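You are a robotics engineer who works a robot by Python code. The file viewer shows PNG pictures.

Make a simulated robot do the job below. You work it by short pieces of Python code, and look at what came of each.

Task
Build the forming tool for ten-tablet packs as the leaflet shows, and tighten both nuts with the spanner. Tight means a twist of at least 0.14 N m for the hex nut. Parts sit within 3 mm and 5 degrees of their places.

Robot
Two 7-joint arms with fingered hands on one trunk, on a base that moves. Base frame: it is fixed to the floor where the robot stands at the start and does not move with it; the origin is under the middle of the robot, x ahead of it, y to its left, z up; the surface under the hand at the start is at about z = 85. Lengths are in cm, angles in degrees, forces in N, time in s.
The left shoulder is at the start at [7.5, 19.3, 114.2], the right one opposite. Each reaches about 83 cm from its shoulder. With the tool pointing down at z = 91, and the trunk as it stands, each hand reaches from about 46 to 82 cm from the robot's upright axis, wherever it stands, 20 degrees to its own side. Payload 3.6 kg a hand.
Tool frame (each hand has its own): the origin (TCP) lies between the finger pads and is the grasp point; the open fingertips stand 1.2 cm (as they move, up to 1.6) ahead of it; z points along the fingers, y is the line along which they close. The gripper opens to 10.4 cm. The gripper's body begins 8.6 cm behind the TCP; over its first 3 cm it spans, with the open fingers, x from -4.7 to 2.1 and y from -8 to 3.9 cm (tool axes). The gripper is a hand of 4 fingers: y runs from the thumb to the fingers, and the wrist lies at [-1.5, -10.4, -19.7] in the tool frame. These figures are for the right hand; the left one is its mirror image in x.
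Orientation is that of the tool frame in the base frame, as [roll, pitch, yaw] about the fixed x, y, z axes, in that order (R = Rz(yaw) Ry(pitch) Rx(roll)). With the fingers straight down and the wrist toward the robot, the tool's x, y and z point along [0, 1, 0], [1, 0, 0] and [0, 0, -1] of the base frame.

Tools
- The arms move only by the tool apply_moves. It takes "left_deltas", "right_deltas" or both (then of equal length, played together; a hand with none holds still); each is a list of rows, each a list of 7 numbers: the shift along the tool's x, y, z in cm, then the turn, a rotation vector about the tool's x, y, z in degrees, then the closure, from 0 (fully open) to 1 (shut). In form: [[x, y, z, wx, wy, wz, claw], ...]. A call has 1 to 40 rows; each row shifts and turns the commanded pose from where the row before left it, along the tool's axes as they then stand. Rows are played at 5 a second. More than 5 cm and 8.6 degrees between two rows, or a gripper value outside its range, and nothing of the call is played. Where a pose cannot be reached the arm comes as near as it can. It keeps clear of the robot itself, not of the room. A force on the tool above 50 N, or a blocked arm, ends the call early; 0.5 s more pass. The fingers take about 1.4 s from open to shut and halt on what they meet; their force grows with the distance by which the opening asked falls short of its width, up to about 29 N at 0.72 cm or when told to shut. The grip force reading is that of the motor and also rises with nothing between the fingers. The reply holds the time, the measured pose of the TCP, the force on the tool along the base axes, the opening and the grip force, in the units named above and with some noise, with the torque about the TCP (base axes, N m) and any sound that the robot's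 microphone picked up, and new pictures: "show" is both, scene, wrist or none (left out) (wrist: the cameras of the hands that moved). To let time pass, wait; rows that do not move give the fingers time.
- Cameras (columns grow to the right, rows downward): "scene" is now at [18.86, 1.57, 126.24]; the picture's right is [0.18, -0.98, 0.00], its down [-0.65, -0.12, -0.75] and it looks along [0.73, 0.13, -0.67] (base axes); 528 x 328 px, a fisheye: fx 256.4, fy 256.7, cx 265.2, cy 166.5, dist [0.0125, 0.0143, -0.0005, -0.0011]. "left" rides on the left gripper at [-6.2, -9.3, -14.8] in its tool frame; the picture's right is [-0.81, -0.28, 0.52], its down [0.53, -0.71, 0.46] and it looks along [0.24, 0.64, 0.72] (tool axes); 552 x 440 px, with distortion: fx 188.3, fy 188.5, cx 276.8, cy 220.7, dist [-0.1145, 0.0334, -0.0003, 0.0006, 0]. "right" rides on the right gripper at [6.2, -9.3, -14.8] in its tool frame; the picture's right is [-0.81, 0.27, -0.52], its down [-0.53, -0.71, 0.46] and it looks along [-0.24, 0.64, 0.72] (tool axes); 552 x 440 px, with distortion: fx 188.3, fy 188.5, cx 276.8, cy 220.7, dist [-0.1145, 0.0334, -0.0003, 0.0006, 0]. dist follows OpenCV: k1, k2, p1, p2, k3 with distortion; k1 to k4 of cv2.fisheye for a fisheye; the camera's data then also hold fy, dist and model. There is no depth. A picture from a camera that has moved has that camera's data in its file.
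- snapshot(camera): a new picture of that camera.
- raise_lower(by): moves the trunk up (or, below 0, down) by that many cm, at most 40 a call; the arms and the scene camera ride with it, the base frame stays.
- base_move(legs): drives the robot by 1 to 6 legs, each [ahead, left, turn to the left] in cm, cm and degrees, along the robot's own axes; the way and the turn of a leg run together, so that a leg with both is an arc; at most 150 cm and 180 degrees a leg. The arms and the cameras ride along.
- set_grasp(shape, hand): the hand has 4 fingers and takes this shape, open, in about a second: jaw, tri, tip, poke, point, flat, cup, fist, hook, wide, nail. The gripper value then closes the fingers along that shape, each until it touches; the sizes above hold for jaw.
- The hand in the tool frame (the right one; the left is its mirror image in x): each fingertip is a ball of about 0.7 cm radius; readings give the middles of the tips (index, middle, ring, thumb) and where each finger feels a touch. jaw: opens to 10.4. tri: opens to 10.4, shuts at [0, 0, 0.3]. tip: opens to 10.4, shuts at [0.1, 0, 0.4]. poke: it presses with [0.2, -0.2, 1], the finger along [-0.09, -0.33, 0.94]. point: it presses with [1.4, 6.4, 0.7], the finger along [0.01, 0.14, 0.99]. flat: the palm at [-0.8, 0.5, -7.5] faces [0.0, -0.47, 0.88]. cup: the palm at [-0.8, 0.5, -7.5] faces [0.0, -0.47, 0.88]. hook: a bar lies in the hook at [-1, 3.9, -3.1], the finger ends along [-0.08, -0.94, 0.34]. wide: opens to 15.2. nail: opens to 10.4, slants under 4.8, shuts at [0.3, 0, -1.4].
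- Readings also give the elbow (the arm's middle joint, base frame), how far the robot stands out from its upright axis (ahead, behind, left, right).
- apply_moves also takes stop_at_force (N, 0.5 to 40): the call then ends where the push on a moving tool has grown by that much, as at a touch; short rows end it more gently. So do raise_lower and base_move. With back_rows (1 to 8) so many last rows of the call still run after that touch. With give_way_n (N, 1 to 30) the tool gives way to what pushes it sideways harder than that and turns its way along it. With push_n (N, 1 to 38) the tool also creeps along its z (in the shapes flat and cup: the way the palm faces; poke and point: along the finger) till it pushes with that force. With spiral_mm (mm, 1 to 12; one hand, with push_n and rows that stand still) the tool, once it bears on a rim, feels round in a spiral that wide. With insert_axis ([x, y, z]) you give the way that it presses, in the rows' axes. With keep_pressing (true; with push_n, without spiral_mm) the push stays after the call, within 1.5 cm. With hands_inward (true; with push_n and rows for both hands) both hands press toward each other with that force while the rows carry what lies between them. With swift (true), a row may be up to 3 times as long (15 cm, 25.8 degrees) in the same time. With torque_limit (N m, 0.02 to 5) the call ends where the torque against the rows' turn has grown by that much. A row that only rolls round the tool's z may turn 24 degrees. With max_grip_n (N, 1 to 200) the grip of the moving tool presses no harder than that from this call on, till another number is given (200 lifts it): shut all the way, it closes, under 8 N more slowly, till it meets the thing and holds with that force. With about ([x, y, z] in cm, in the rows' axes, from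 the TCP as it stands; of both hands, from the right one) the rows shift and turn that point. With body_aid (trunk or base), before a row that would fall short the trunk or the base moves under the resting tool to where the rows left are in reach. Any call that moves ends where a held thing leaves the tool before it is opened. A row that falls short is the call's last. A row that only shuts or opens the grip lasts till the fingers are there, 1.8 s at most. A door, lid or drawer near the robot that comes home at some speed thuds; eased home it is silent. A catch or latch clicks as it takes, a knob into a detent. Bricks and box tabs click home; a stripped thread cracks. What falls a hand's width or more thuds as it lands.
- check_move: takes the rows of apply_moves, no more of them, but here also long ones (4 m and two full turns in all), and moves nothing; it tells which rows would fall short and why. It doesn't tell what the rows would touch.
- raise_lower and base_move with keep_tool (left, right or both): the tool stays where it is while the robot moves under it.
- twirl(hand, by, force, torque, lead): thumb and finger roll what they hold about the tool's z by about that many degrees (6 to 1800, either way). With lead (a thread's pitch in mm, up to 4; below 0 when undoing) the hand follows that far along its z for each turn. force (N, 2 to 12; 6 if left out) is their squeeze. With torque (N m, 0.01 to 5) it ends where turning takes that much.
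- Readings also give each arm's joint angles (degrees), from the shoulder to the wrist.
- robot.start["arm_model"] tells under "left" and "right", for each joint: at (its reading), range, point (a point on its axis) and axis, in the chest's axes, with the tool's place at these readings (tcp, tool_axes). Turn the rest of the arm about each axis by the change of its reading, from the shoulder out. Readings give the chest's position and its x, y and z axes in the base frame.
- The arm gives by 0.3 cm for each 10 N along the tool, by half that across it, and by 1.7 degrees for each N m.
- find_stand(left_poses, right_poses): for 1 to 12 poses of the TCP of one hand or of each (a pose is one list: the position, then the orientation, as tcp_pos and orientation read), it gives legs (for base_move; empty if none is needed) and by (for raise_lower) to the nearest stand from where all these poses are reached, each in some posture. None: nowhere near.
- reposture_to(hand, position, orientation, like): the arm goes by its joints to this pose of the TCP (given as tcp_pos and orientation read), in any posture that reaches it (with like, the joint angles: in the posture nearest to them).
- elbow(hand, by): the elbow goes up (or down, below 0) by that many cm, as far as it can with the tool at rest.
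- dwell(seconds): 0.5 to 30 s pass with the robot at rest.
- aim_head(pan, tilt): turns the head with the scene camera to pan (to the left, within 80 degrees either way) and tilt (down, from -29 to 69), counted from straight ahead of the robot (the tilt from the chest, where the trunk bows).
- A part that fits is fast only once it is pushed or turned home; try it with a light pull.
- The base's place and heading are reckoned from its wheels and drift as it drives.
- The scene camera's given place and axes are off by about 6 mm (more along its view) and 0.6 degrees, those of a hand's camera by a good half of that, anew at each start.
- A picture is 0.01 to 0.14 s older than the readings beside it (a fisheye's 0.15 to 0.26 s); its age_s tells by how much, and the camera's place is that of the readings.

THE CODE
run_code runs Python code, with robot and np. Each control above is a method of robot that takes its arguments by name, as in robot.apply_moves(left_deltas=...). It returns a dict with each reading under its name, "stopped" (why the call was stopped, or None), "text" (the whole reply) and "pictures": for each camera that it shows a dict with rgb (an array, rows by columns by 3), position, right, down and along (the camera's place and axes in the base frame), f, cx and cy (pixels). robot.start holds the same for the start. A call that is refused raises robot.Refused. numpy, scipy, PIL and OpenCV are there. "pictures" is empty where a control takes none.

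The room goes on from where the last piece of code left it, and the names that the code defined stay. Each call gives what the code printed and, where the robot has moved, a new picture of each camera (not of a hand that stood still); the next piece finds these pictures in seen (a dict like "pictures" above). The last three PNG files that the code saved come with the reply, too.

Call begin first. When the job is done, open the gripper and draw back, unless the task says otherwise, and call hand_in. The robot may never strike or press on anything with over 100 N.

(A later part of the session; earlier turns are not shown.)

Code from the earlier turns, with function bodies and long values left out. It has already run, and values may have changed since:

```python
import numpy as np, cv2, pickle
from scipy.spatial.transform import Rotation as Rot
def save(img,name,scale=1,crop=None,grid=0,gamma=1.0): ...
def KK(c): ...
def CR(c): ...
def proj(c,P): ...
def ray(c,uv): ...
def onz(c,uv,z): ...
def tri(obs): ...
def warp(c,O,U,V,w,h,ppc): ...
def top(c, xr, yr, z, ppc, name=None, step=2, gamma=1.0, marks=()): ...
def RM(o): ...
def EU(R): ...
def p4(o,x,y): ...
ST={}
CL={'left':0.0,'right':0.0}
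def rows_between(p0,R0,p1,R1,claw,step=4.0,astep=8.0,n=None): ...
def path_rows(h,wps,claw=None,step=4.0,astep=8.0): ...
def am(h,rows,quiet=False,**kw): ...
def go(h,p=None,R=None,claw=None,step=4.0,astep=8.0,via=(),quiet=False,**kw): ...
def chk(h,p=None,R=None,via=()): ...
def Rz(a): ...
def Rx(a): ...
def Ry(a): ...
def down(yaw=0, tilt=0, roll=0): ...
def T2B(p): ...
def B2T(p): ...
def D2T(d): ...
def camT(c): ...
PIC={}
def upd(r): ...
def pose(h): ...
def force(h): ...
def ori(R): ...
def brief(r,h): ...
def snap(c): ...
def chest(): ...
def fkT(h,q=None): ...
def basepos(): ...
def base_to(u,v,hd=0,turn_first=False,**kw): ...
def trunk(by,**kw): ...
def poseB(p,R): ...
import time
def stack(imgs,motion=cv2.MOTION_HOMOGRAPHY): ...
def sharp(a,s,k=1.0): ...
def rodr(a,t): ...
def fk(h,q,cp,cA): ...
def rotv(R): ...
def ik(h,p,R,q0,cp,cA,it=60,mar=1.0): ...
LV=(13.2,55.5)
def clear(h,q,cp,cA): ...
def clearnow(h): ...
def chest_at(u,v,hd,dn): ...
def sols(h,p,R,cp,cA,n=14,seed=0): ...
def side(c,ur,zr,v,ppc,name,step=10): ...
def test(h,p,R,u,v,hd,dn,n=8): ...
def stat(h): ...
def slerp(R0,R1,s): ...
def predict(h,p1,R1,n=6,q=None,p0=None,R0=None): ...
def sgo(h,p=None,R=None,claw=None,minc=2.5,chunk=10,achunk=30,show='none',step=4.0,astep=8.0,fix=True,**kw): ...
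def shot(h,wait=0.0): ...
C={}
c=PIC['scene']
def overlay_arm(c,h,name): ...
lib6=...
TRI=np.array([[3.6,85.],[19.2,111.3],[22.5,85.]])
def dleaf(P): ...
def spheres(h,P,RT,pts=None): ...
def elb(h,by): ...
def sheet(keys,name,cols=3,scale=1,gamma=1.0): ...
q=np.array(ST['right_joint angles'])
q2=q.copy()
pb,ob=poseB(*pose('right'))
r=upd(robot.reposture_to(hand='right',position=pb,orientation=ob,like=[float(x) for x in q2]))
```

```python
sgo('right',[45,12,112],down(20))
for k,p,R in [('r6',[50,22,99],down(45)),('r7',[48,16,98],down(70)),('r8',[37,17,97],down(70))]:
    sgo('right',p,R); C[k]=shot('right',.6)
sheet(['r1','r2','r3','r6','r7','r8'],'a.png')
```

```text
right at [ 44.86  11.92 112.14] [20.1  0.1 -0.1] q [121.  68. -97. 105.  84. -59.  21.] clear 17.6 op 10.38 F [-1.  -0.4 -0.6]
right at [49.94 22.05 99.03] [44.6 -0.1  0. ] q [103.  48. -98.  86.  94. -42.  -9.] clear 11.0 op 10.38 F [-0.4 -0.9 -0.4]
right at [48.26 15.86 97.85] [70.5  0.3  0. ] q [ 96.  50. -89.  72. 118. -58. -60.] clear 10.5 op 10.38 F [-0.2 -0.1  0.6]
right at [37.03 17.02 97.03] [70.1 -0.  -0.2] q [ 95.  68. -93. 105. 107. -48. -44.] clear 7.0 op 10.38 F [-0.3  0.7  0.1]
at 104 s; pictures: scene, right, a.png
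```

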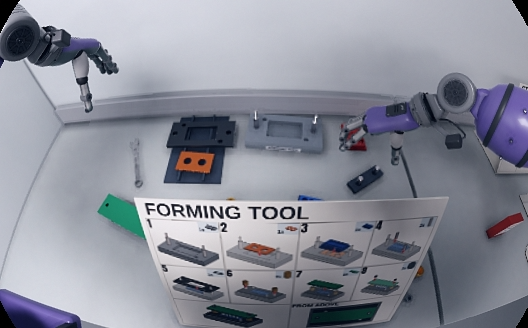

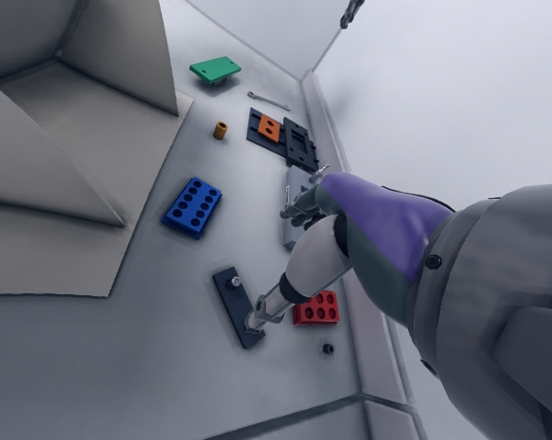

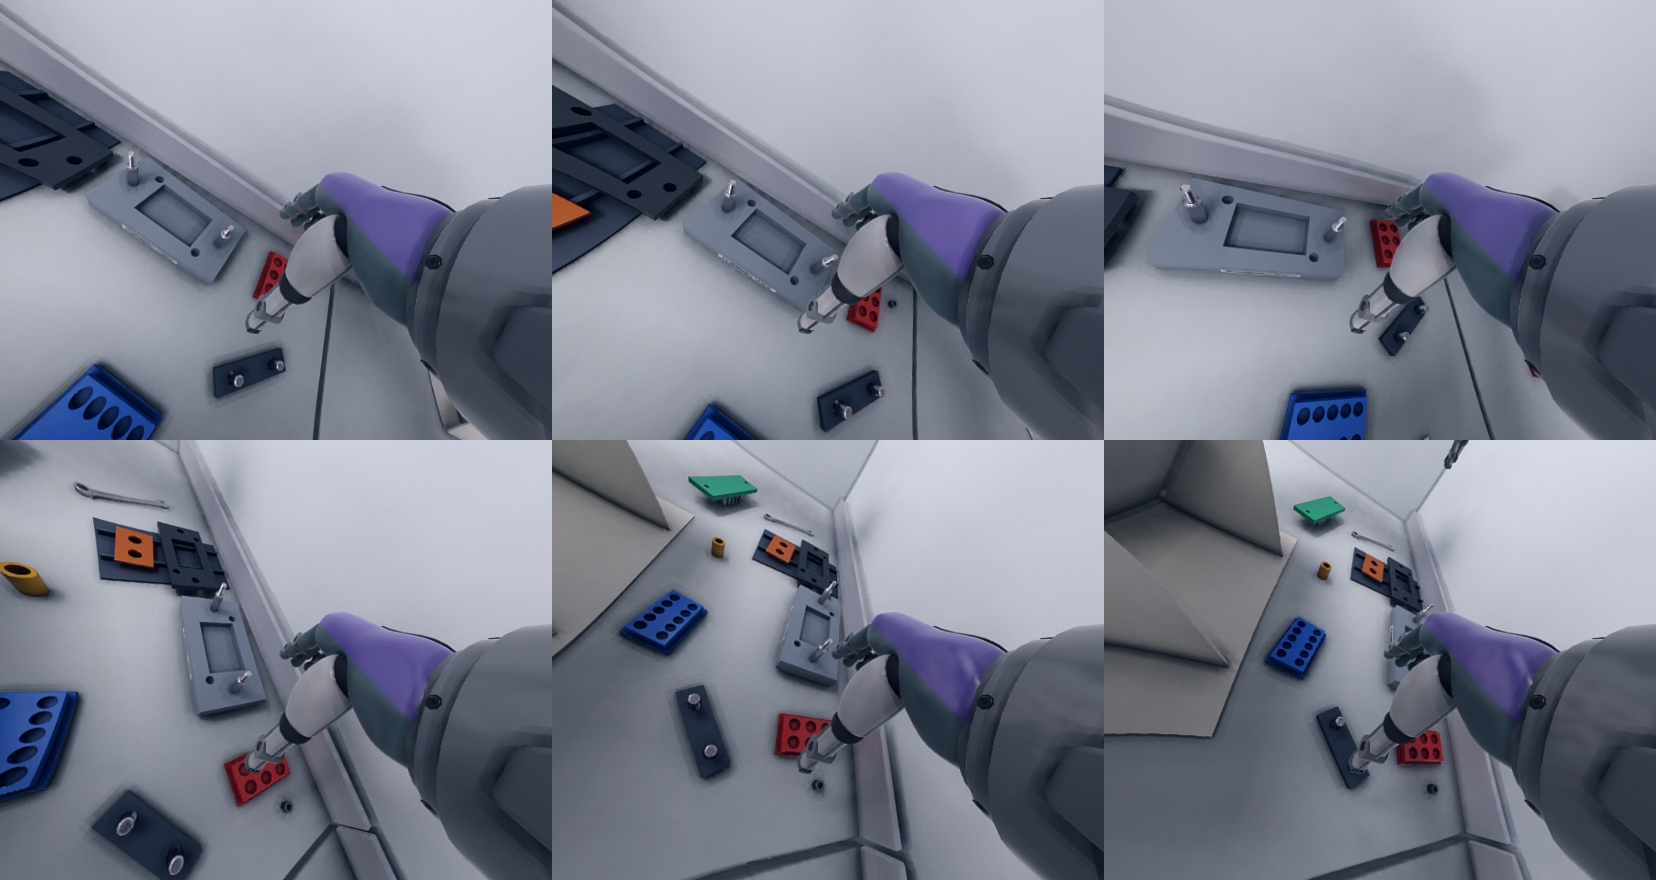

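```python
def p3(x,y): return (230+x/3-.5,130+y/3-.5)
for n,a,b in [('pBL',(514,163),(333,261)),('pBR',(676,81),(499,178)),('pFR',(770,146),(575,266)),('pFL',(580,238),(383,358)),('dFR',(802,136),(602,258)),('sBL',(254,512),(53,626)),('sFR',(463,566),(229,714)),('sFL',(287,620),(66,748)),('fhR',(392,317),(196,431)),('bBL',(410,186),(232,277)),('bFL',(508,335),(311,455)),('studL',(487,160),(263,282)),('restFR',(548,585),(318,741))]:
    print(n,*tri([(C['l1'],p3(*a)),(C['l2'],p3(*b))]))
a=top(C['l2'],(44,62),(20,48),87.4,36,step=2); b=top(C['r1'],(44,62),(20,48),87.4,36,step=2)
save(np.vstack([a,b]),'a.png')
top(C['l1'],(36,62),(46,70),86.5,36,'b.png',step=2,gamma=0.7)
```

```text
pBL [55.75 38.46 87.68] [0.1, 0.1]
pBR [54.55 29.37 87.95] [0.2, 0.2]
pFR [48.8  29.86 87.83] [0.6, 0.6]
pFL [49.64 39.12 87.76] [0.3, 0.3]
dFR [48.44 28.86 87.97] [0.7, 0.6]
sBL [45.46 61.69 86.65] [0.1, 0.1]
sFR [38.8  53.1  86.56] [0.2, 0.1]
sFL [39.73 62.16 86.86] [0.1, 0.1]
fhR [51.34 49.39 87.46] [0.4, 0.4]
bBL [58.5  43.76 87.54] [0.4, 0.5]
bFL [47.84 44.69 85.65] [0.1, 0.1]
studL [53.06 41.78 93.64] [0.1, 0.1]
restFR [36.71 50.21 84.87] [0.6, 0.6]
at 104 s; pictures: a.png, b.png
```

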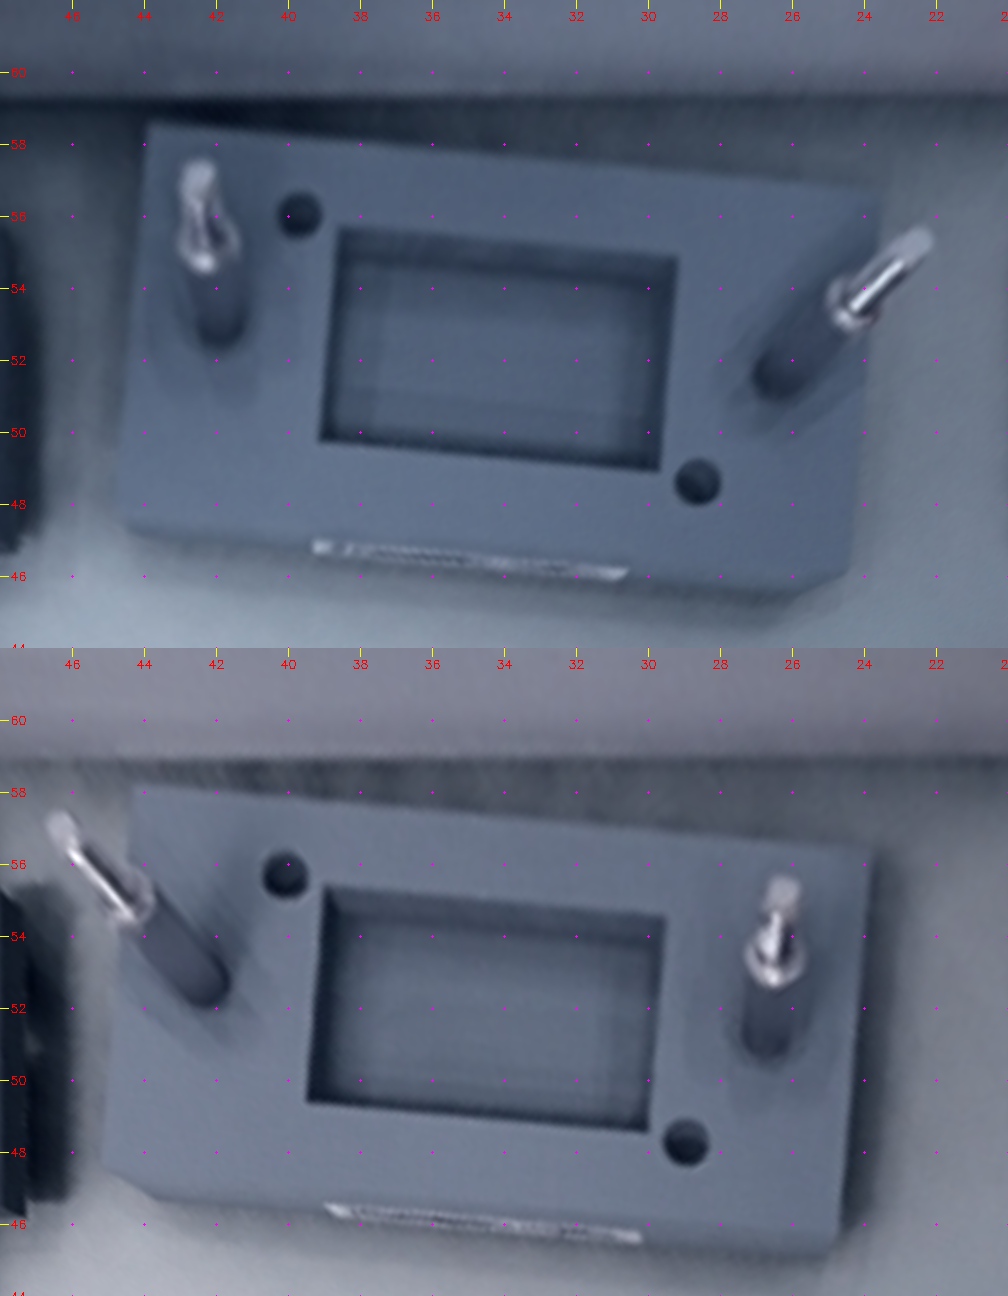

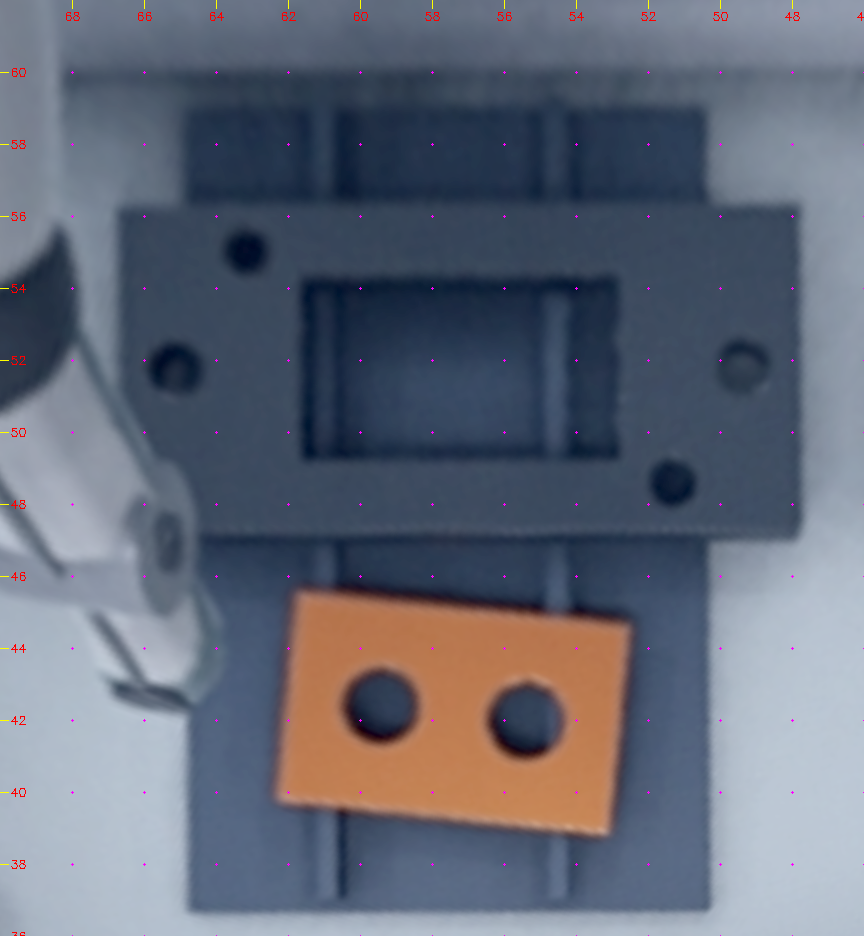

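```python
lib7 = r'''
from scipy.optimize import least_squares
from scipy.ndimage import map_coordinates
CAL={'left':np.zeros(6),'right':np.zeros(6),'scene':np.zeros(6)}
def cal(c,k=None):
    if c.get('cal') and k is None: return c
    if k is None: k=CAL[c['cam']]
    c=dict(c); M=CR(c); u_,_,v_=np.linalg.svd(M); M=u_@v_
    c['position']=c['position']+M@k[3:]; M=M@Rot.from_rotvec(k[:3],degrees=True).as_matrix()
    c['right'],c['down'],c['along']=M.T; c['cal']=True; return c
def rect(w,l,z=0,n=8,cx=0,cy=0,sides='bfrl',m=0.1):
    # w along x, l along y; returns points, outward normals
    P=[];N=[]
    for s in sides:
        k=n if s in 'bf' else max(3,int(n*w/l)); t=np.linspace(-.5+m,.5-m,k)
        if s in 'bf': g=1 if s=='b' else -1; P+=[[cx+g*w/2,cy+x*l,z] for x in t]; N+=[[g,0,0]]*k
        else: g=1 if s=='l' else -1; P+=[[cx+x*w,cy+g*l/2,z] for x in t]; N+=[[0,g,0]]*k
    return np.array(P,float),np.array(N,float)
def circ(cx,cy,r,z=0,n=10):
    t=np.arange(n)*2*np.pi/n; N=np.c_[np.cos(t),np.sin(t),0*t]; return np.array([cx,cy,z])+r*N,N
def cat(*a):
    # (points,normals,polarity): polarity +1 = brighter outward
    return np.vstack([x[0][0] for x in a]),np.vstack([x[0][1] for x in a]),np.concatenate([np.full(len(x[0][0]),x[1]) for x in a])
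def objR(o): return Rz(o['yaw'])@Ry(o.get('pit',0))@Rx(o.get('rol',0))
def world(o):
    P,N,pol=o['fn'](o); R=objR(o); return P@R.T+[o['x'],o['y'],o['z']],N@R.T,pol
HANDPOLY=np.array([(0,170),(110,195),(150,182),(215,165),(240,175),(280,205),(272,225),(256,232),(275,272),(305,292),(314,325),(298,335),(262,320),(200,272),(160,325),(130,365),(60,440),(0,440)])
def handmask(h):
    m=np.zeros((440,552),np.uint8); P=HANDPOLY.copy()
    if h=='right': P[:,0]=553-P[:,0]
    cv2.fillPoly(m,[P.astype(np.int32)],1); return m
HM={h:handmask(h) for h in('left','right')}
def chan(c,kind):
    f=c['rgb'].astype(np.float32)
    if kind=='orange': return (f[...,0]-f[...,2])*0.7
    if kind=='blue': return (f[...,2]-f[...,0])
    if kind=='green': return (f[...,1]-f[...,0])
    return f.mean(2)
def find_edges(c,o,rng,thr=2.0,mask=None):
    P,N,pol=world(o); Tn=np.cross(N,objR(o)[:,2]) if 'tan' not in o else o['tan'](o)
    uv=proj(c,P); t=proj(c,P+0.02*Tn)-uv; t/=np.linalg.norm(t,axis=1)[:,None]+1e-12
    n=np.c_[-t[:,1],t[:,0]]; n*=np.sign(((proj(c,P+0.02*N)-uv)*n).sum(1))[:,None]
    H,W=c['rgb'].shape[:2]; q=(P-c['position'])@CR(c)
    ok=(uv[:,0]>6)&(uv[:,0]<W-6)&(uv[:,1]>6)&(uv[:,1]<H-6)&(q[:,2]>0.5*np.linalg.norm(q,axis=1))
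    if mask is None: mask=c.get('mask',HM.get(c['cam']))
    if mask is not None:
        iu=np.clip(uv.round().astype(int),0,[W-1,H-1]); ok&=mask[iu[:,1],iu[:,0]]==0
    g=chan(c,o.get('ch','gray')); s=np.arange(-rng-.5,rng+.51,.25); out=[]
    for i in np.where(ok)[0]:
        pr=0
        for k in(-1,0,1):
            xy=uv[i]+s[:,None]*n[i]+k*0.7*t[i]; pr=pr+map_coordinates(g,[xy[:,1],xy[:,0]],order=1,mode='nearest')/3
        d=(pr[4:]-pr[:-4]); d=d*pol[i] if pol[i] else np.abs(d)
        d=np.convolve(d,[.1,.25,.3,.25,.1],'same'); j=int(np.argmax(d))
        if d[j]<thr or j<1 or j>len(d)-2: continue
        off=s[j+2]+0.25*0.5*(d[j-1]-d[j+1])/(d[j-1]-2*d[j]+d[j+1]-1e-9)
        out.append((i,*(uv[i]+off*n[i]),*n[i]))
    return np.array(out).reshape(-1,5)
def fit(views,objs,free,calib=(),rngs=(5,3,2,1.5),pv=False,verbose=True,use=None,prior={}):
    # free: list of (object name,key)
    D={i:np.zeros(6) for i in range(len(views))}
    def cams(): return [cal(cal(v,CAL[v['cam']]),D[i]) if not v.get('cal') else cal(v,D[i]) for i,v in enumerate(views)]
    def setx(x):
        for (n,k),v in zip(free,x): objs[n][k]=float(v)
        j=len(free)
        for h in calib: CAL[h]=x[j:j+6].copy(); j+=6
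        if pv:
            for i in D: D[i]=x[j:j+6].copy(); j+=6
    x=np.r_[[objs[n][k] for n,k in free],np.ravel([CAL[h] for h in calib]),np.zeros(6*len(views) if pv else 0)]
    for rng in rngs:
        setx(x); cs=cams()
        E={(i,n):find_edges(c,o,rng) for i,c in enumerate(cs) for n,o in objs.items() if use is None or use(i,n)}
        E={k:e for k,e in E.items() if len(e)>=4}
        def res(x,split=False):
            setx(x); cs=cams(); Wd={n:world(o)[0] for n,o in objs.items()}; r={}
            for (i,n),e in E.items(): r[i,n]=((proj(cs[i],Wd[n][e[:,0].astype(int)])-e[:,1:3])*e[:,3:5]).sum(1)
            if split: return r
            ex=[CAL[h]/[1,1,1,.6,.6,.6]*.3 for h in calib]+([D[i]/[.1,.1,.1,.05,.05,.05]*.3 for i in D] if pv else [])
            ex+=[[(objs[n][k]-m)/s_*.3] for (n,k),(m,s_) in prior.items()]
            rr=np.concatenate(list(r.values())); fs=0.25+rng*0.1
            return np.concatenate([np.sign(rr)*fs*np.sqrt(np.log1p((rr/fs)**2))]+ex)
        sol=least_squares(res,x,diff_step=None,x_scale=1.0,max_nfev=15); x=sol.x
    r=res(x,True); setx(x)
    if verbose:
        al=np.concatenate(list(r.values())); print('n',len(al),'median |res| px',np.median(np.abs(al)).round(3))
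        if verbose>1: print({k:(len(v),float(np.median(np.abs(v)).round(2))) for k,v in r.items()})
        for n,o in objs.items(): print(n,{k:round(v,3) for k,v in o.items() if isinstance(v,(int,float))})
        for h in calib: print(h,CAL[h].round(3))
    return cams(),D
def draw(c,objs,scale=4,pad=25,name=None,pts=(),gamma=1.0,size=None,ctr=None):
    c=cal(c); UV=[proj(c,world(o)[0]) for o in objs]+([proj(c,np.array(pts))] if len(pts) else [])
    al=np.vstack(UV) if UV else None; H,W=c['rgb'].shape[:2]
    if size:
        m=al.mean(0) if ctr is None else proj(c,np.array(ctr,float)); x0=int(np.clip(m[0]-size[0]/2,0,W-size[0])); y0=int(np.clip(m[1]-size[1]/2,0,H-size[1])); x1=x0+size[0]; y1=y0+size[1]
    else:
        x0,y0=np.clip(al.min(0)-pad,0,[W-20,H-20]).astype(int); x1,y1=np.clip(al.max(0)+pad,20,[W,H]).astype(int)
    img=cv2.resize((255*(c['rgb'][y0:y1,x0:x1]/255.)**gamma).astype(np.uint8),None,fx=scale,fy=scale,interpolation=cv2.INTER_CUBIC)
    for uv,col in zip(UV,[(255,255,0),(0,255,0),(255,0,255),(0,255,255),(255,0,0)]*3):
        for p in uv: cv2.circle(img,(int(round(((p[0]-x0+.5)*scale-.5)*4)),int(round(((p[1]-y0+.5)*scale-.5)*4))),5,col,-1,cv2.LINE_AA,2)
    if name: save(img,name)
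    return img
def grid(ims,name,cols=3):
    H=max(i.shape[0] for i in ims); W=max(i.shape[1] for i in ims)
    ims=[np.pad(i,((0,H-i.shape[0]+3),(0,W-i.shape[1]+3),(0,0))) for i in ims]
    while len(ims)%cols: ims.append(np.zeros_like(ims[0]))
    save(np.vstack([np.hstack(ims[i:i+cols]) for i in range(0,len(ims),cols)]),name)
def f_base(o): return cat((rect(o['pw'],o['pl']),1),(circ(o['dx'],o['dy'],o['dr']),1),(circ(-o['dx'],-o['dy'],o['dr']),1))
def f_shim(o): return cat((rect(o['w'],o['l']),-1),(circ(0,o['hy'],o['hr']),1),(circ(0,-o['hy'],o['hr']),1))
def f_frame(o): return cat((circ(o['dx'],o['dy'],o['dr']),1),(circ(-o['dx'],-o['dy'],o['dr']),1),(circ(0,o['sy'],o['sr']),1),(circ(0,-o['sy'],o['sr']),1),(rect(o['ww'],o['wl']),1))
'''
open('lib7.py','w').write(lib7); exec(lib7)
O={'base':dict(fn=f_base,x=52.1,y=34.35,z=87.6,yaw=-4.9,pw=5.95,pl=9.45,dx=3.25,dy=5.85,dr=.62),
   'shim':dict(fn=f_shim,ch='orange',x=42.2,y=57.4,z=86.6,yaw=-5.5,w=5.85,l=9.3,hy=2.03,hr=1.03)}
keys=['l1','l2','l3','l4','l5','l6','l7','l8','r1','r2','r3','r4','r5','r6','r7']
views=[C[k] for k in keys]
use=lambda i,n: (n=='base' and keys[i] not in('l7','l8','r7')) or (n=='shim' and (keys[i][0]=='l' or keys[i] in('r6','r7')))
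t0=time.time()
free=[('base',k) for k in('x','y','z','yaw')]+[('shim',k) for k in('x','y','z','yaw')]
fit(views,O,free,calib=('left','right'),rngs=(5,4,3),use=use)
free+=[('base',k) for k in('pw','pl','dx','dy','dr')]+[('shim',k) for k in('w','l','hy','hr')]
cs,D=fit(views,O,free,calib=('left','right'),rngs=(3,2,1.5),use=use,verbose=2)
print(time.time()-t0)
grid([draw(C[k],[O['base']],3,size=(170,110)) for k in('l2','l4','l6','r1','r3','r6')],'a.png')
```

```text
n 947 median |res| px 0.27
base {'x': 51.813, 'y': 34.267, 'z': 88.173, 'yaw': -5.249, 'pw': 5.95, 'pl': 9.45, 'dx': 3.25, 'dy': 5.85, 'dr': 0.62}
shim {'x': 41.832, 'y': 57.439, 'z': 87.288, 'yaw': -6.155, 'w': 5.85, 'l': 9.3, 'hy': 2.03, 'hr': 1.03}
left [-0.09  0.07  0.44 -0.25 -0.1  -0.6 ]
right [-0.21  0.01  0.39  0.31 -0.14 -0.3 ]
n 944 median |res| px 0.209
{(0, 'base'): (43, 0.12), (0, 'shim'): (46, 0.17), (1, 'base'): (46, 0.06), (1, 'shim'): (43, 0.15), (2, 'base'): (46, 0.19), (2, 'shim'): (46, 0.52), (3, 'base'): (46, 0.27), (3, 'shim'): (10, 0.07), (4, 'base'): (46, 0.1), (4, 'shim'): (22, 0.1), (5, 'base'): (44, 0.11), (5, 'shim'): (46, 0.24), (6, 'shim'): (46, 0.47), (7, 'shim'): (46, 0.11), (8, 'base'): (46, 0.08), (9, 'base'): (46, 0.7), (10, 'base'): (46, 0.19), (11, 'base'): (46, 0.43), (12, 'base'): (46, 0.38), (13, 'base'): (46, 0.19), (13, 'shim'): (46, 0.2), (14, 'shim'): (46, 0.28)}
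base {'x': 51.757, 'y': 34.285, 'z': 88.225, 'yaw': -5.562, 'pw': 5.937, 'pl': 9.372, 'dx': 3.13, 'dy': 5.746, 'dr': 0.614}
shim {'x': 41.885, 'y': 57.406, 'z': 87.135, 'yaw': -6.197, 'w': 5.835, 'l': 9.298, 'hy': 2.016, 'hr': 1.018}
left [ 0.03  0.23  0.33 -0.27  0.01 -0.43]
right [-0.31  0.34  0.22  0.04 -0.25 -0.2 ]
10.296748399734497
at 104 s; pictures: a.png
```

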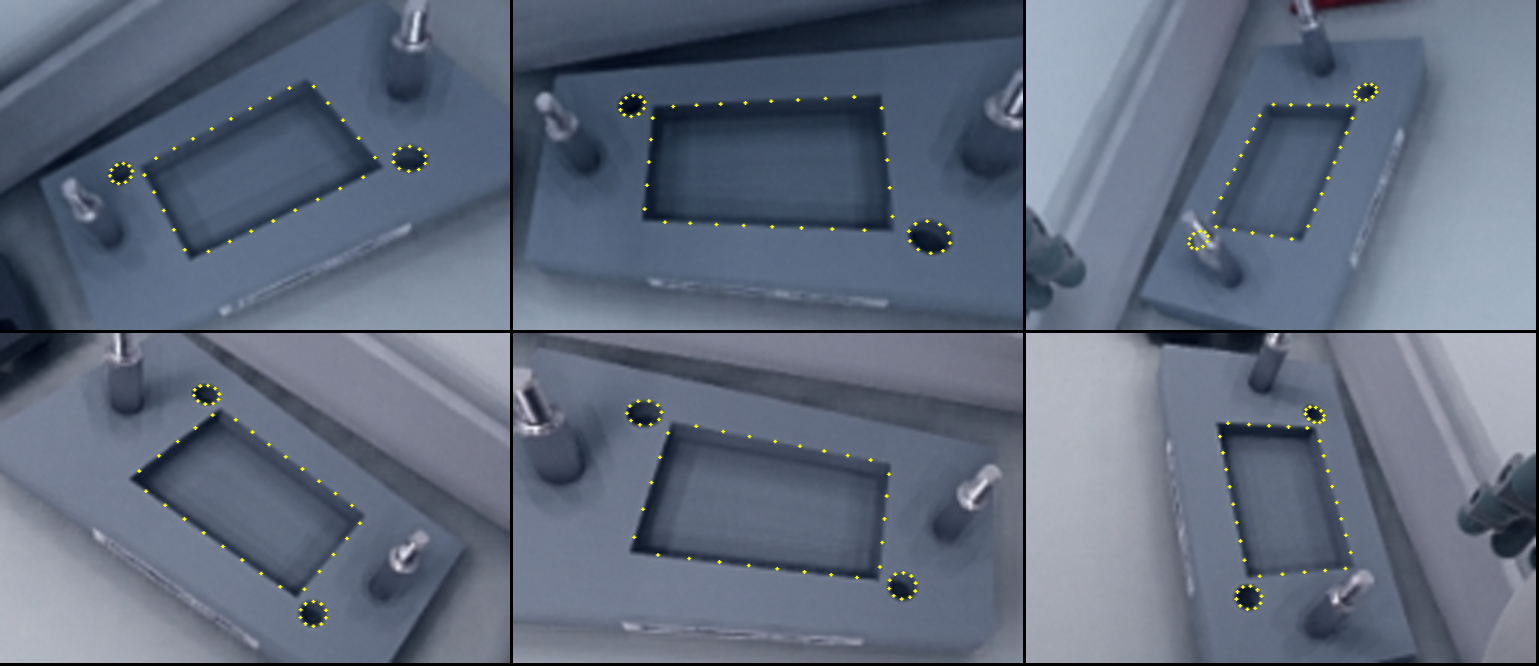

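```python
cs_=[snap('right') for i in range(6)]
print(np.array([np.r_[c['position'],Rot.from_matrix(CR(cs_[0]).T@CR(c)).as_rotvec(degrees=True)] for c in cs_]).round(3))
rr=robot.snapshot(camera='right'); print(rr.keys(), rr['text'])
print(np.array([np.r_[pose('right')[0],ori(pose('right')[1])] for i in range(5) if upd(robot.dwell(seconds=.5))]))
top(cal(C['r8']),(22,38),(19,36),86.8,50,'a.png',step=2)
top(cal(C['r7']),(22,38),(19,36),86.8,50,'b.png',step=2)
save(C['r8'],'c.png',8,(150,165,235,250),grid=10)
```

```text
[[ 27.98  10.52 112.04  -0.    -0.    -0.  ]
 [ 27.98  10.52 112.04  -0.    -0.    -0.  ]
 [ 27.98  10.52 112.04  -0.    -0.    -0.  ]
 [ 27.98  10.52 112.04  -0.    -0.    -0.  ]
 [ 27.98  10.52 112.04  -0.    -0.    -0.  ]
 [ 27.98  10.52 112.04  -0.    -0.    -0.  ]]
dict_keys(['stopped', 'text', 'taken', 'pictures']) taken
[[37.05 17.02 97.08 70.2  -0.   -0.1 ]
 [37.05 17.02 97.08 70.2  -0.   -0.1 ]
 [37.05 17.02 97.08 70.1  -0.   -0.1 ]
 [37.05 17.02 97.08 70.1  -0.   -0.1 ]
 [37.05 17.02 97.08 70.1  -0.   -0.1 ]]
at 106 s; pictures: scene, a.png, b.png, c.png
```

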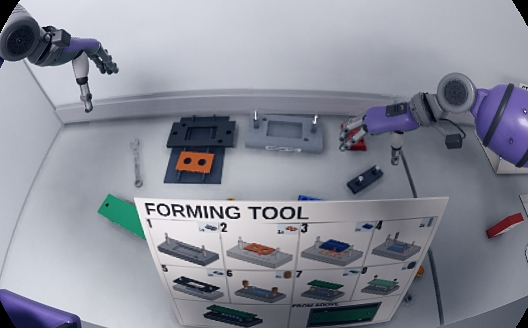

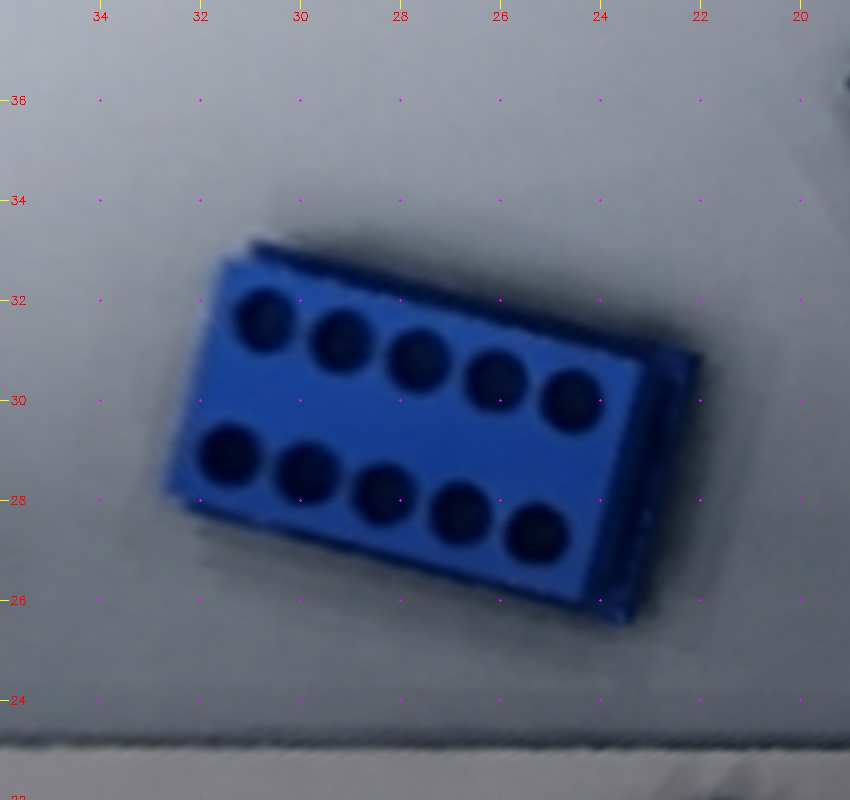

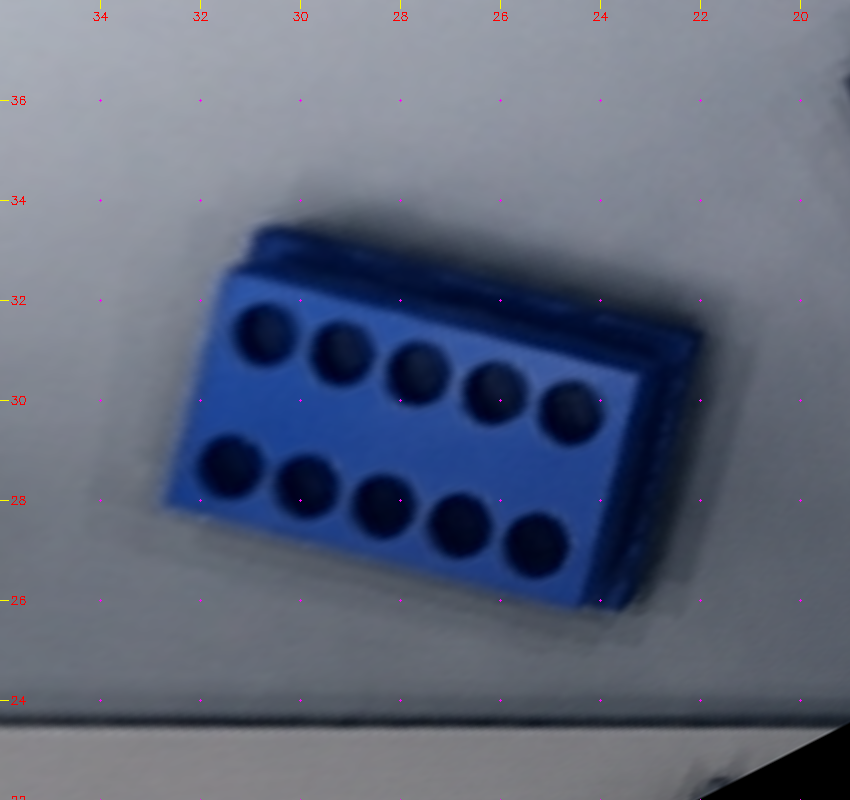

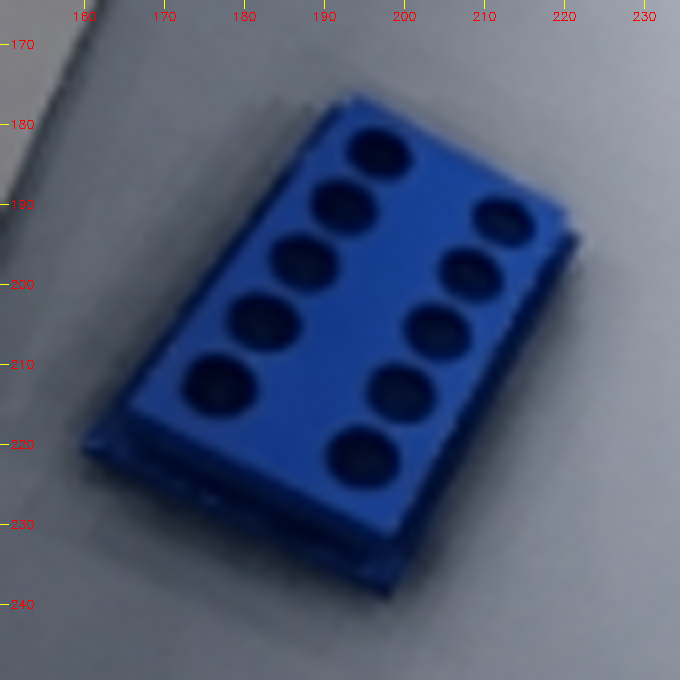

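```python
def f_die(o): return cat(*[(circ(a*o['hx'],b*o['hy'],o['hr'],n=6),1) for a in(-1,1) for b in(-2,-1,0,1,2)],(rect(o['w'],o['l']),-1))
O['die']=dict(fn=f_die,ch='blue',x=29.3,y=28.0,z=87.0,yaw=-14.3,w=4.85,l=8.55,hx=1.39,hy=1.58,hr=.63)
O['frame']=dict(fn=f_frame,x=51.35,y=57.25,z=87.5,yaw=0.3,ww=5.0,wl=8.7,dx=3.13,dy=5.75,dr=.6,sy=7.7,sr=.7)
keys=['l1','l2','l3','l4','l5','l6','l7','l8','r1','r2','r3','r4','r5','r6','r7','r8']; views=[C[k] for k in keys]
U={'base':'l1 l2 l3 l4 l5 l6 l8 r1 r2 r3 r4 r5 r6','shim':'l1 l2 l3 l5 l6 l7 l8 r6 r7 r8','die':'r7 r8 l7 r6 r3','frame':'l1 l6 l7 l8 r2 r6'}
use=lambda i,n: keys[i] in U[n].split()
fit(views,O,[(n,k) for n in('die','frame') for k in('x','y','z','yaw')],rngs=(3,2),use=use)
free=[(n,k) for n in O for k in O[n] if k not in('fn','ch')]
t0=time.time()
cs,D=fit(views,O,free,calib=('left','right'),rngs=(2,1.5),use=use,verbose=2,pv=True)
print(time.time()-t0); print(np.array(list(D.values())).round(2))
grid([draw(cs[keys.index(k)],[O[n]],4,size=(120,110),gamma=.7) for k,n in(('l1','frame'),('l6','frame'),('l7','frame'),('r7','die'),('r8','die'),('l7','die'))],'a.png')
```

```text
n 1713 median |res| px 0.259
base {'x': 51.757, 'y': 34.285, 'z': 88.225, 'yaw': -5.562, 'pw': 5.937, 'pl': 9.372, 'dx': 3.13, 'dy': 5.746, 'dr': 0.614}
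shim {'x': 41.885, 'y': 57.406, 'z': 87.135, 'yaw': -6.197, 'w': 5.835, 'l': 9.298, 'hy': 2.016, 'hr': 1.018}
die {'x': 29.211, 'y': 27.771, 'z': 87.105, 'yaw': -14.579, 'w': 4.85, 'l': 8.55, 'hx': 1.39, 'hy': 1.58, 'hr': 0.63}
frame {'x': 51.072, 'y': 57.063, 'z': 87.788, 'yaw': -0.173, 'ww': 5.0, 'wl': 8.7, 'dx': 3.13, 'dy': 5.75, 'dr': 0.6, 'sy': 7.7, 'sr': 0.7}
n 1707 median |res| px 0.107
{(0, 'base'): (43, 0.05), (0, 'shim'): (46, 0.08), (0, 'frame'): (61, 0.07), (1, 'base'): (46, 0.07), (1, 'shim'): (43, 0.11), (2, 'base'): (46, 0.07), (2, 'shim'): (46, 0.11), (3, 'base'): (46, 0.12), (4, 'base'): (46, 0.05), (4, 'shim'): (22, 0.11), (5, 'base'): (41, 0.08), (5, 'shim'): (46, 0.19), (5, 'frame'): (54, 0.1), (6, 'shim'): (46, 0.09), (6, 'die'): (81, 0.47), (6, 'frame'): (60, 0.08), (7, 'base'): (46, 0.16), (7, 'shim'): (46, 0.12), (7, 'frame'): (62, 0.15), (8, 'base'): (46, 0.05), (9, 'base'): (46, 0.05), (9, 'frame'): (50, 0.1), (10, 'base'): (46, 0.08), (10, 'die'): (43, 0.24), (11, 'base'): (46, 0.09), (12, 'base'): (46, 0.05), (13, 'base'): (46, 0.1), (13, 'shim'): (46, 0.2), (13, 'die'): (41, 0.23), (13, 'frame'): (64, 0.11), (14, 'shim'): (46, 0.19), (14, 'die'): (84, 0.14), (15, 'shim'): (46, 0.18), (15, 'die'): (84, 0.14)}
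base {'x': 51.747, 'y': 34.3, 'z': 88.316, 'yaw': -5.429, 'pw': 5.897, 'pl': 9.305, 'dx': 3.103, 'dy': 5.709, 'dr': 0.611}
shim {'x': 41.895, 'y': 57.279, 'z': 87.118, 'yaw': -6.033, 'w': 5.803, 'l': 9.215, 'hy': 2.009, 'hr': 1.017}
die {'x': 29.305, 'y': 27.75, 'z': 87.108, 'yaw': -14.504, 'w': 4.918, 'l': 8.489, 'hx': 1.358, 'hy': 1.556, 'hr': 0.59}
frame {'x': 51.021, 'y': 56.959, 'z': 87.8, 'yaw': -0.002, 'ww': 4.939, 'wl': 8.541, 'dx': 3.109, 'dy': 5.706, 'dr': 0.612, 'sy': 7.613, 'sr': 0.717}
left [ 0.03  0.1   0.18 -0.13  0.01 -0.34]
right [-0.33  0.18  0.08  0.05 -0.32 -0.1 ]
39.3980667591095
[[-0.    0.11 -0.01  0.06  0.    0.02]
 [-0.    0.01 -0.02 -0.01  0.02  0.02]
 [-0.04 -0.1  -0.04 -0.05 -0.03 -0.1 ]
 [-0.08  0.   -0.01  0.04  0.03  0.08]
 [ 0.02 -0.03 -0.04 -0.03  0.01 -0.01]
 [ 0.06 -0.01  0.03 -0.02 -0.03  0.03]
 [-0.01  0.    0.05 -0.01  0.02 -0.03]
 [ 0.06  0.01  0.04  0.02 -0.02 -0.02]
 [-0.01  0.03  0.03  0.02  0.   -0.  ]
 [-0.03 -0.09 -0.07 -0.05  0.04 -0.  ]
 [ 0.06 -0.01 -0.01 -0.02 -0.01  0.03]
 [-0.02 -0.   -0.07  0.03  0.02 -0.02]
 [ 0.09  0.02  0.08  0.01 -0.05 -0.01]
 [ 0.01  0.11 -0.07  0.03 -0.01  0.05]
 [-0.08  0.01  0.1   0.02  0.01 -0.05]
 [-0.03 -0.06  0.01 -0.03 -0.01 -0.  ]]
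at 106 s; pictures: a.png
```

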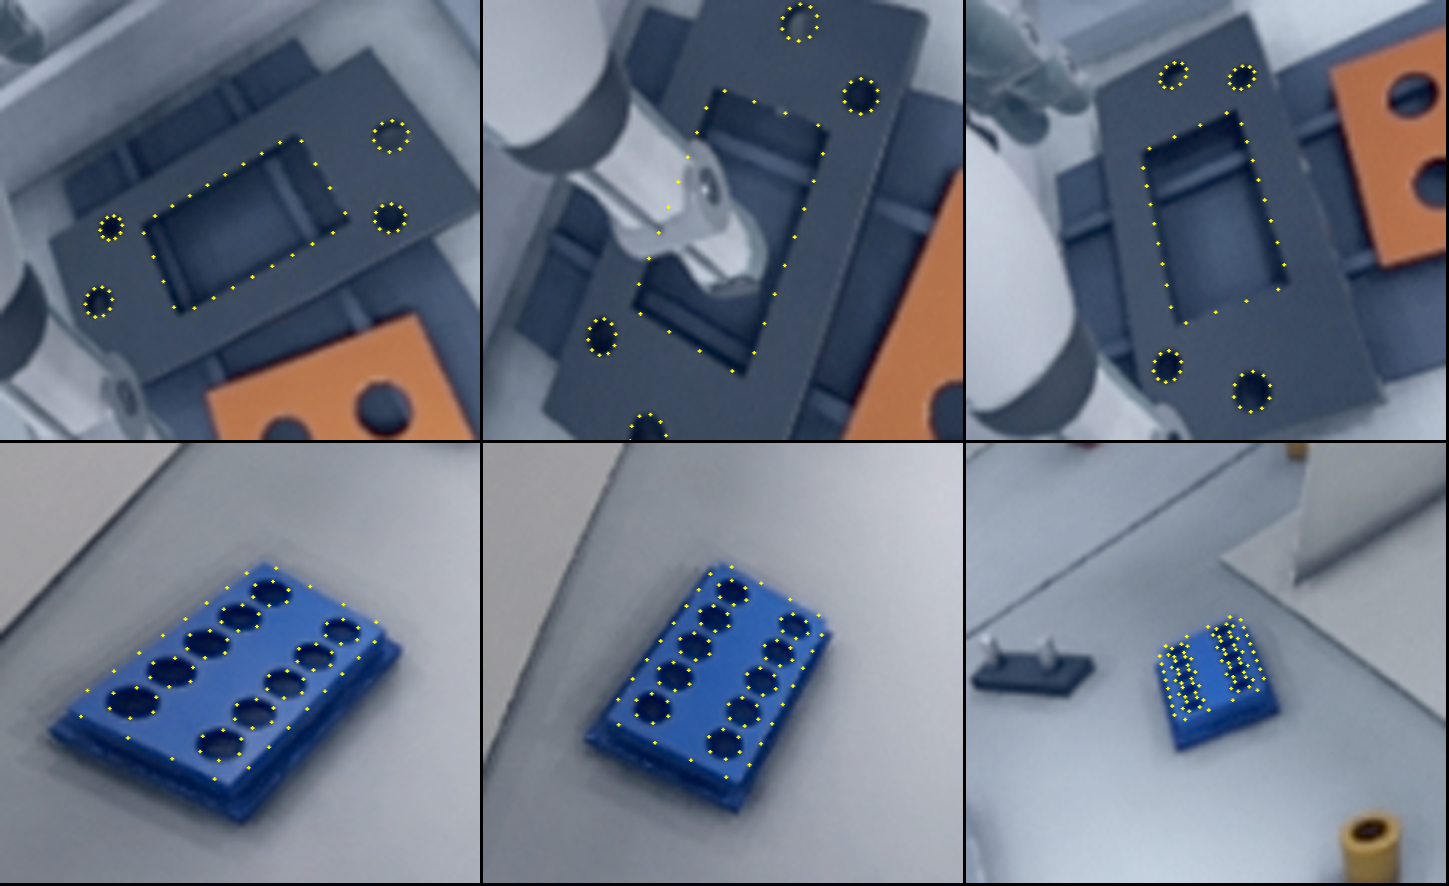

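```python
pickle.dump((C,CAL),open('c.pkl','wb'))
sgo('right',[43,22,97],down(45))
def grasp(h,shape):
    r=upd(robot.set_grasp(shape=shape,hand=h)); CL[h]=0.0; return r
def claw(h,c,n=3,quiet=False,**kw):
    r=am(h,[[0,0,0,0,0,0,c]]*n,quiet=True,**kw)
    if not quiet: print(h,'claw',c,'op',r[h+'_opening'],'gf',r[h+'_grip_force'],'tips',r[h+'_fingertips'],'F',force(h).round(1),[l for l in r['text'].split('\n') if 'touch' in l or 'sound' in l])
    return r
ims=[]
for sh in('tip','nail'):
    grasp('right',sh)
    for c in(0,.5,.7,.8,.9,1.0):
        claw('right',c,max_grip_n=5)
        if c in(.5,.8,1.0):
            cc=shot('right'); p,R=pose('right'); C[f'r_{sh}{c}']=cc; cc['tips']=np.array(ST['right_fingertips'])
            ims.append(draw(cc,[],4,pts=cc['tips']@R.T+p,size=(130,130),ctr=p))
grid(ims,'a.png')
```

```text
right at [42.94 22.16 97.05] [45.  -0.3  0.1] q [ 99.  58. -98. 104.  80. -40.   4.] clear 8.4 op 10.38 F [ 0.3  0.6 -0.7]
right claw 0 op 9.78 gf 0.1 tips [[0.04, 5.79, 0.23], [-0.98, -0.39, -4.67], [-2.5, -0.84, -5.49], [-0.02, -5.97, 0.28]] F [-0.3 -0.2 -0.1] []
right claw 0.5 op 5.18 gf 0.0 tips [[-0.06, 3.34, 0.33], [-0.98, -0.39, -4.67], [-2.52, -0.71, -5.5], [-0.02, -3.4, 0.28]] F [ 0.4 -0.2  0.1] []
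right claw 0.7 op 2.98 gf 0.0 tips [[0.0, 2.36, 0.36], [-0.75, -0.42, -4.85], [-2.52, -0.71, -5.5], [0.02, -2.43, 0.26]] F [ 0.3 -0.   0.2] []
right claw 0.8 op 2.05 gf 0.1 tips [[0.04, 1.66, 0.43], [-0.76, -0.47, -4.73], [-2.52, -0.71, -5.5], [0.04, -1.77, 0.27]] F [ 0.3  0.2 -0.8] []
right claw 0.9 op 1.0 gf 0.2 tips [[0.15, 1.14, 0.35], [-0.87, -0.35, -4.62], [-2.52, -0.71, -5.5], [0.01, -1.29, 0.29]] F [-0.7  0.2 -0.5] []
right claw 1.0 op 0.0 gf 5.2 tips [[0.05, 0.66, 0.44], [-0.95, -0.42, -5.25], [-2.5, -0.69, -6.17], [-0.02, -0.36, 0.32]] F [-1.1  1.  -0.6] []
right claw 0 op 9.7 gf 0.1 tips [[0.06, 5.82, 0.2], [-0.87, -0.35, -4.73], [-2.5, -0.7, -5.53], [-0.02, -5.94, 0.14]] F [-0.6  0.3  0.4] []
right claw 0.5 op 5.18 gf 0.1 tips [[0.0, 3.23, -1.06], [-0.87, -0.37, -4.85], [-2.55, -0.74, -5.66], [0.1, -3.28, -1.25]] F [ 0.6  0.3 -0.4] []
right claw 0.7 op 3.13 gf 0.1 tips [[0.28, 2.31, -1.42], [-0.82, -0.4, -4.67], [-2.47, -0.71, -5.53], [0.22, -2.29, -1.44]] F [-0.2 -0.2  0.4] []
right claw 0.8 op 2.12 gf 0.1 tips [[0.17, 1.82, -1.44], [-0.82, -0.4, -4.67], [-2.49, -0.7, -5.62], [0.15, -1.8, -1.46]] F [-0.6 -0.1 -0.1] []
right claw 0.9 op 1.11 gf 0.0 tips [[0.3, 1.13, -1.42], [-0.82, -0.4, -4.67], [-2.51, -0.78, -5.49], [0.32, -1.38, -1.49]] F [ 0.2 -0.9 -0.2] []
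right claw 1.0 op 0.0 gf 5.1 tips [[0.54, 0.36, -1.4], [-0.9, -0.51, -5.19], [-2.5, -0.69, -5.99], [0.39, -0.71, -1.49]] F [ 0.1 -0.5  0. ] []
at 127 s; pictures: scene, right, a.png
```

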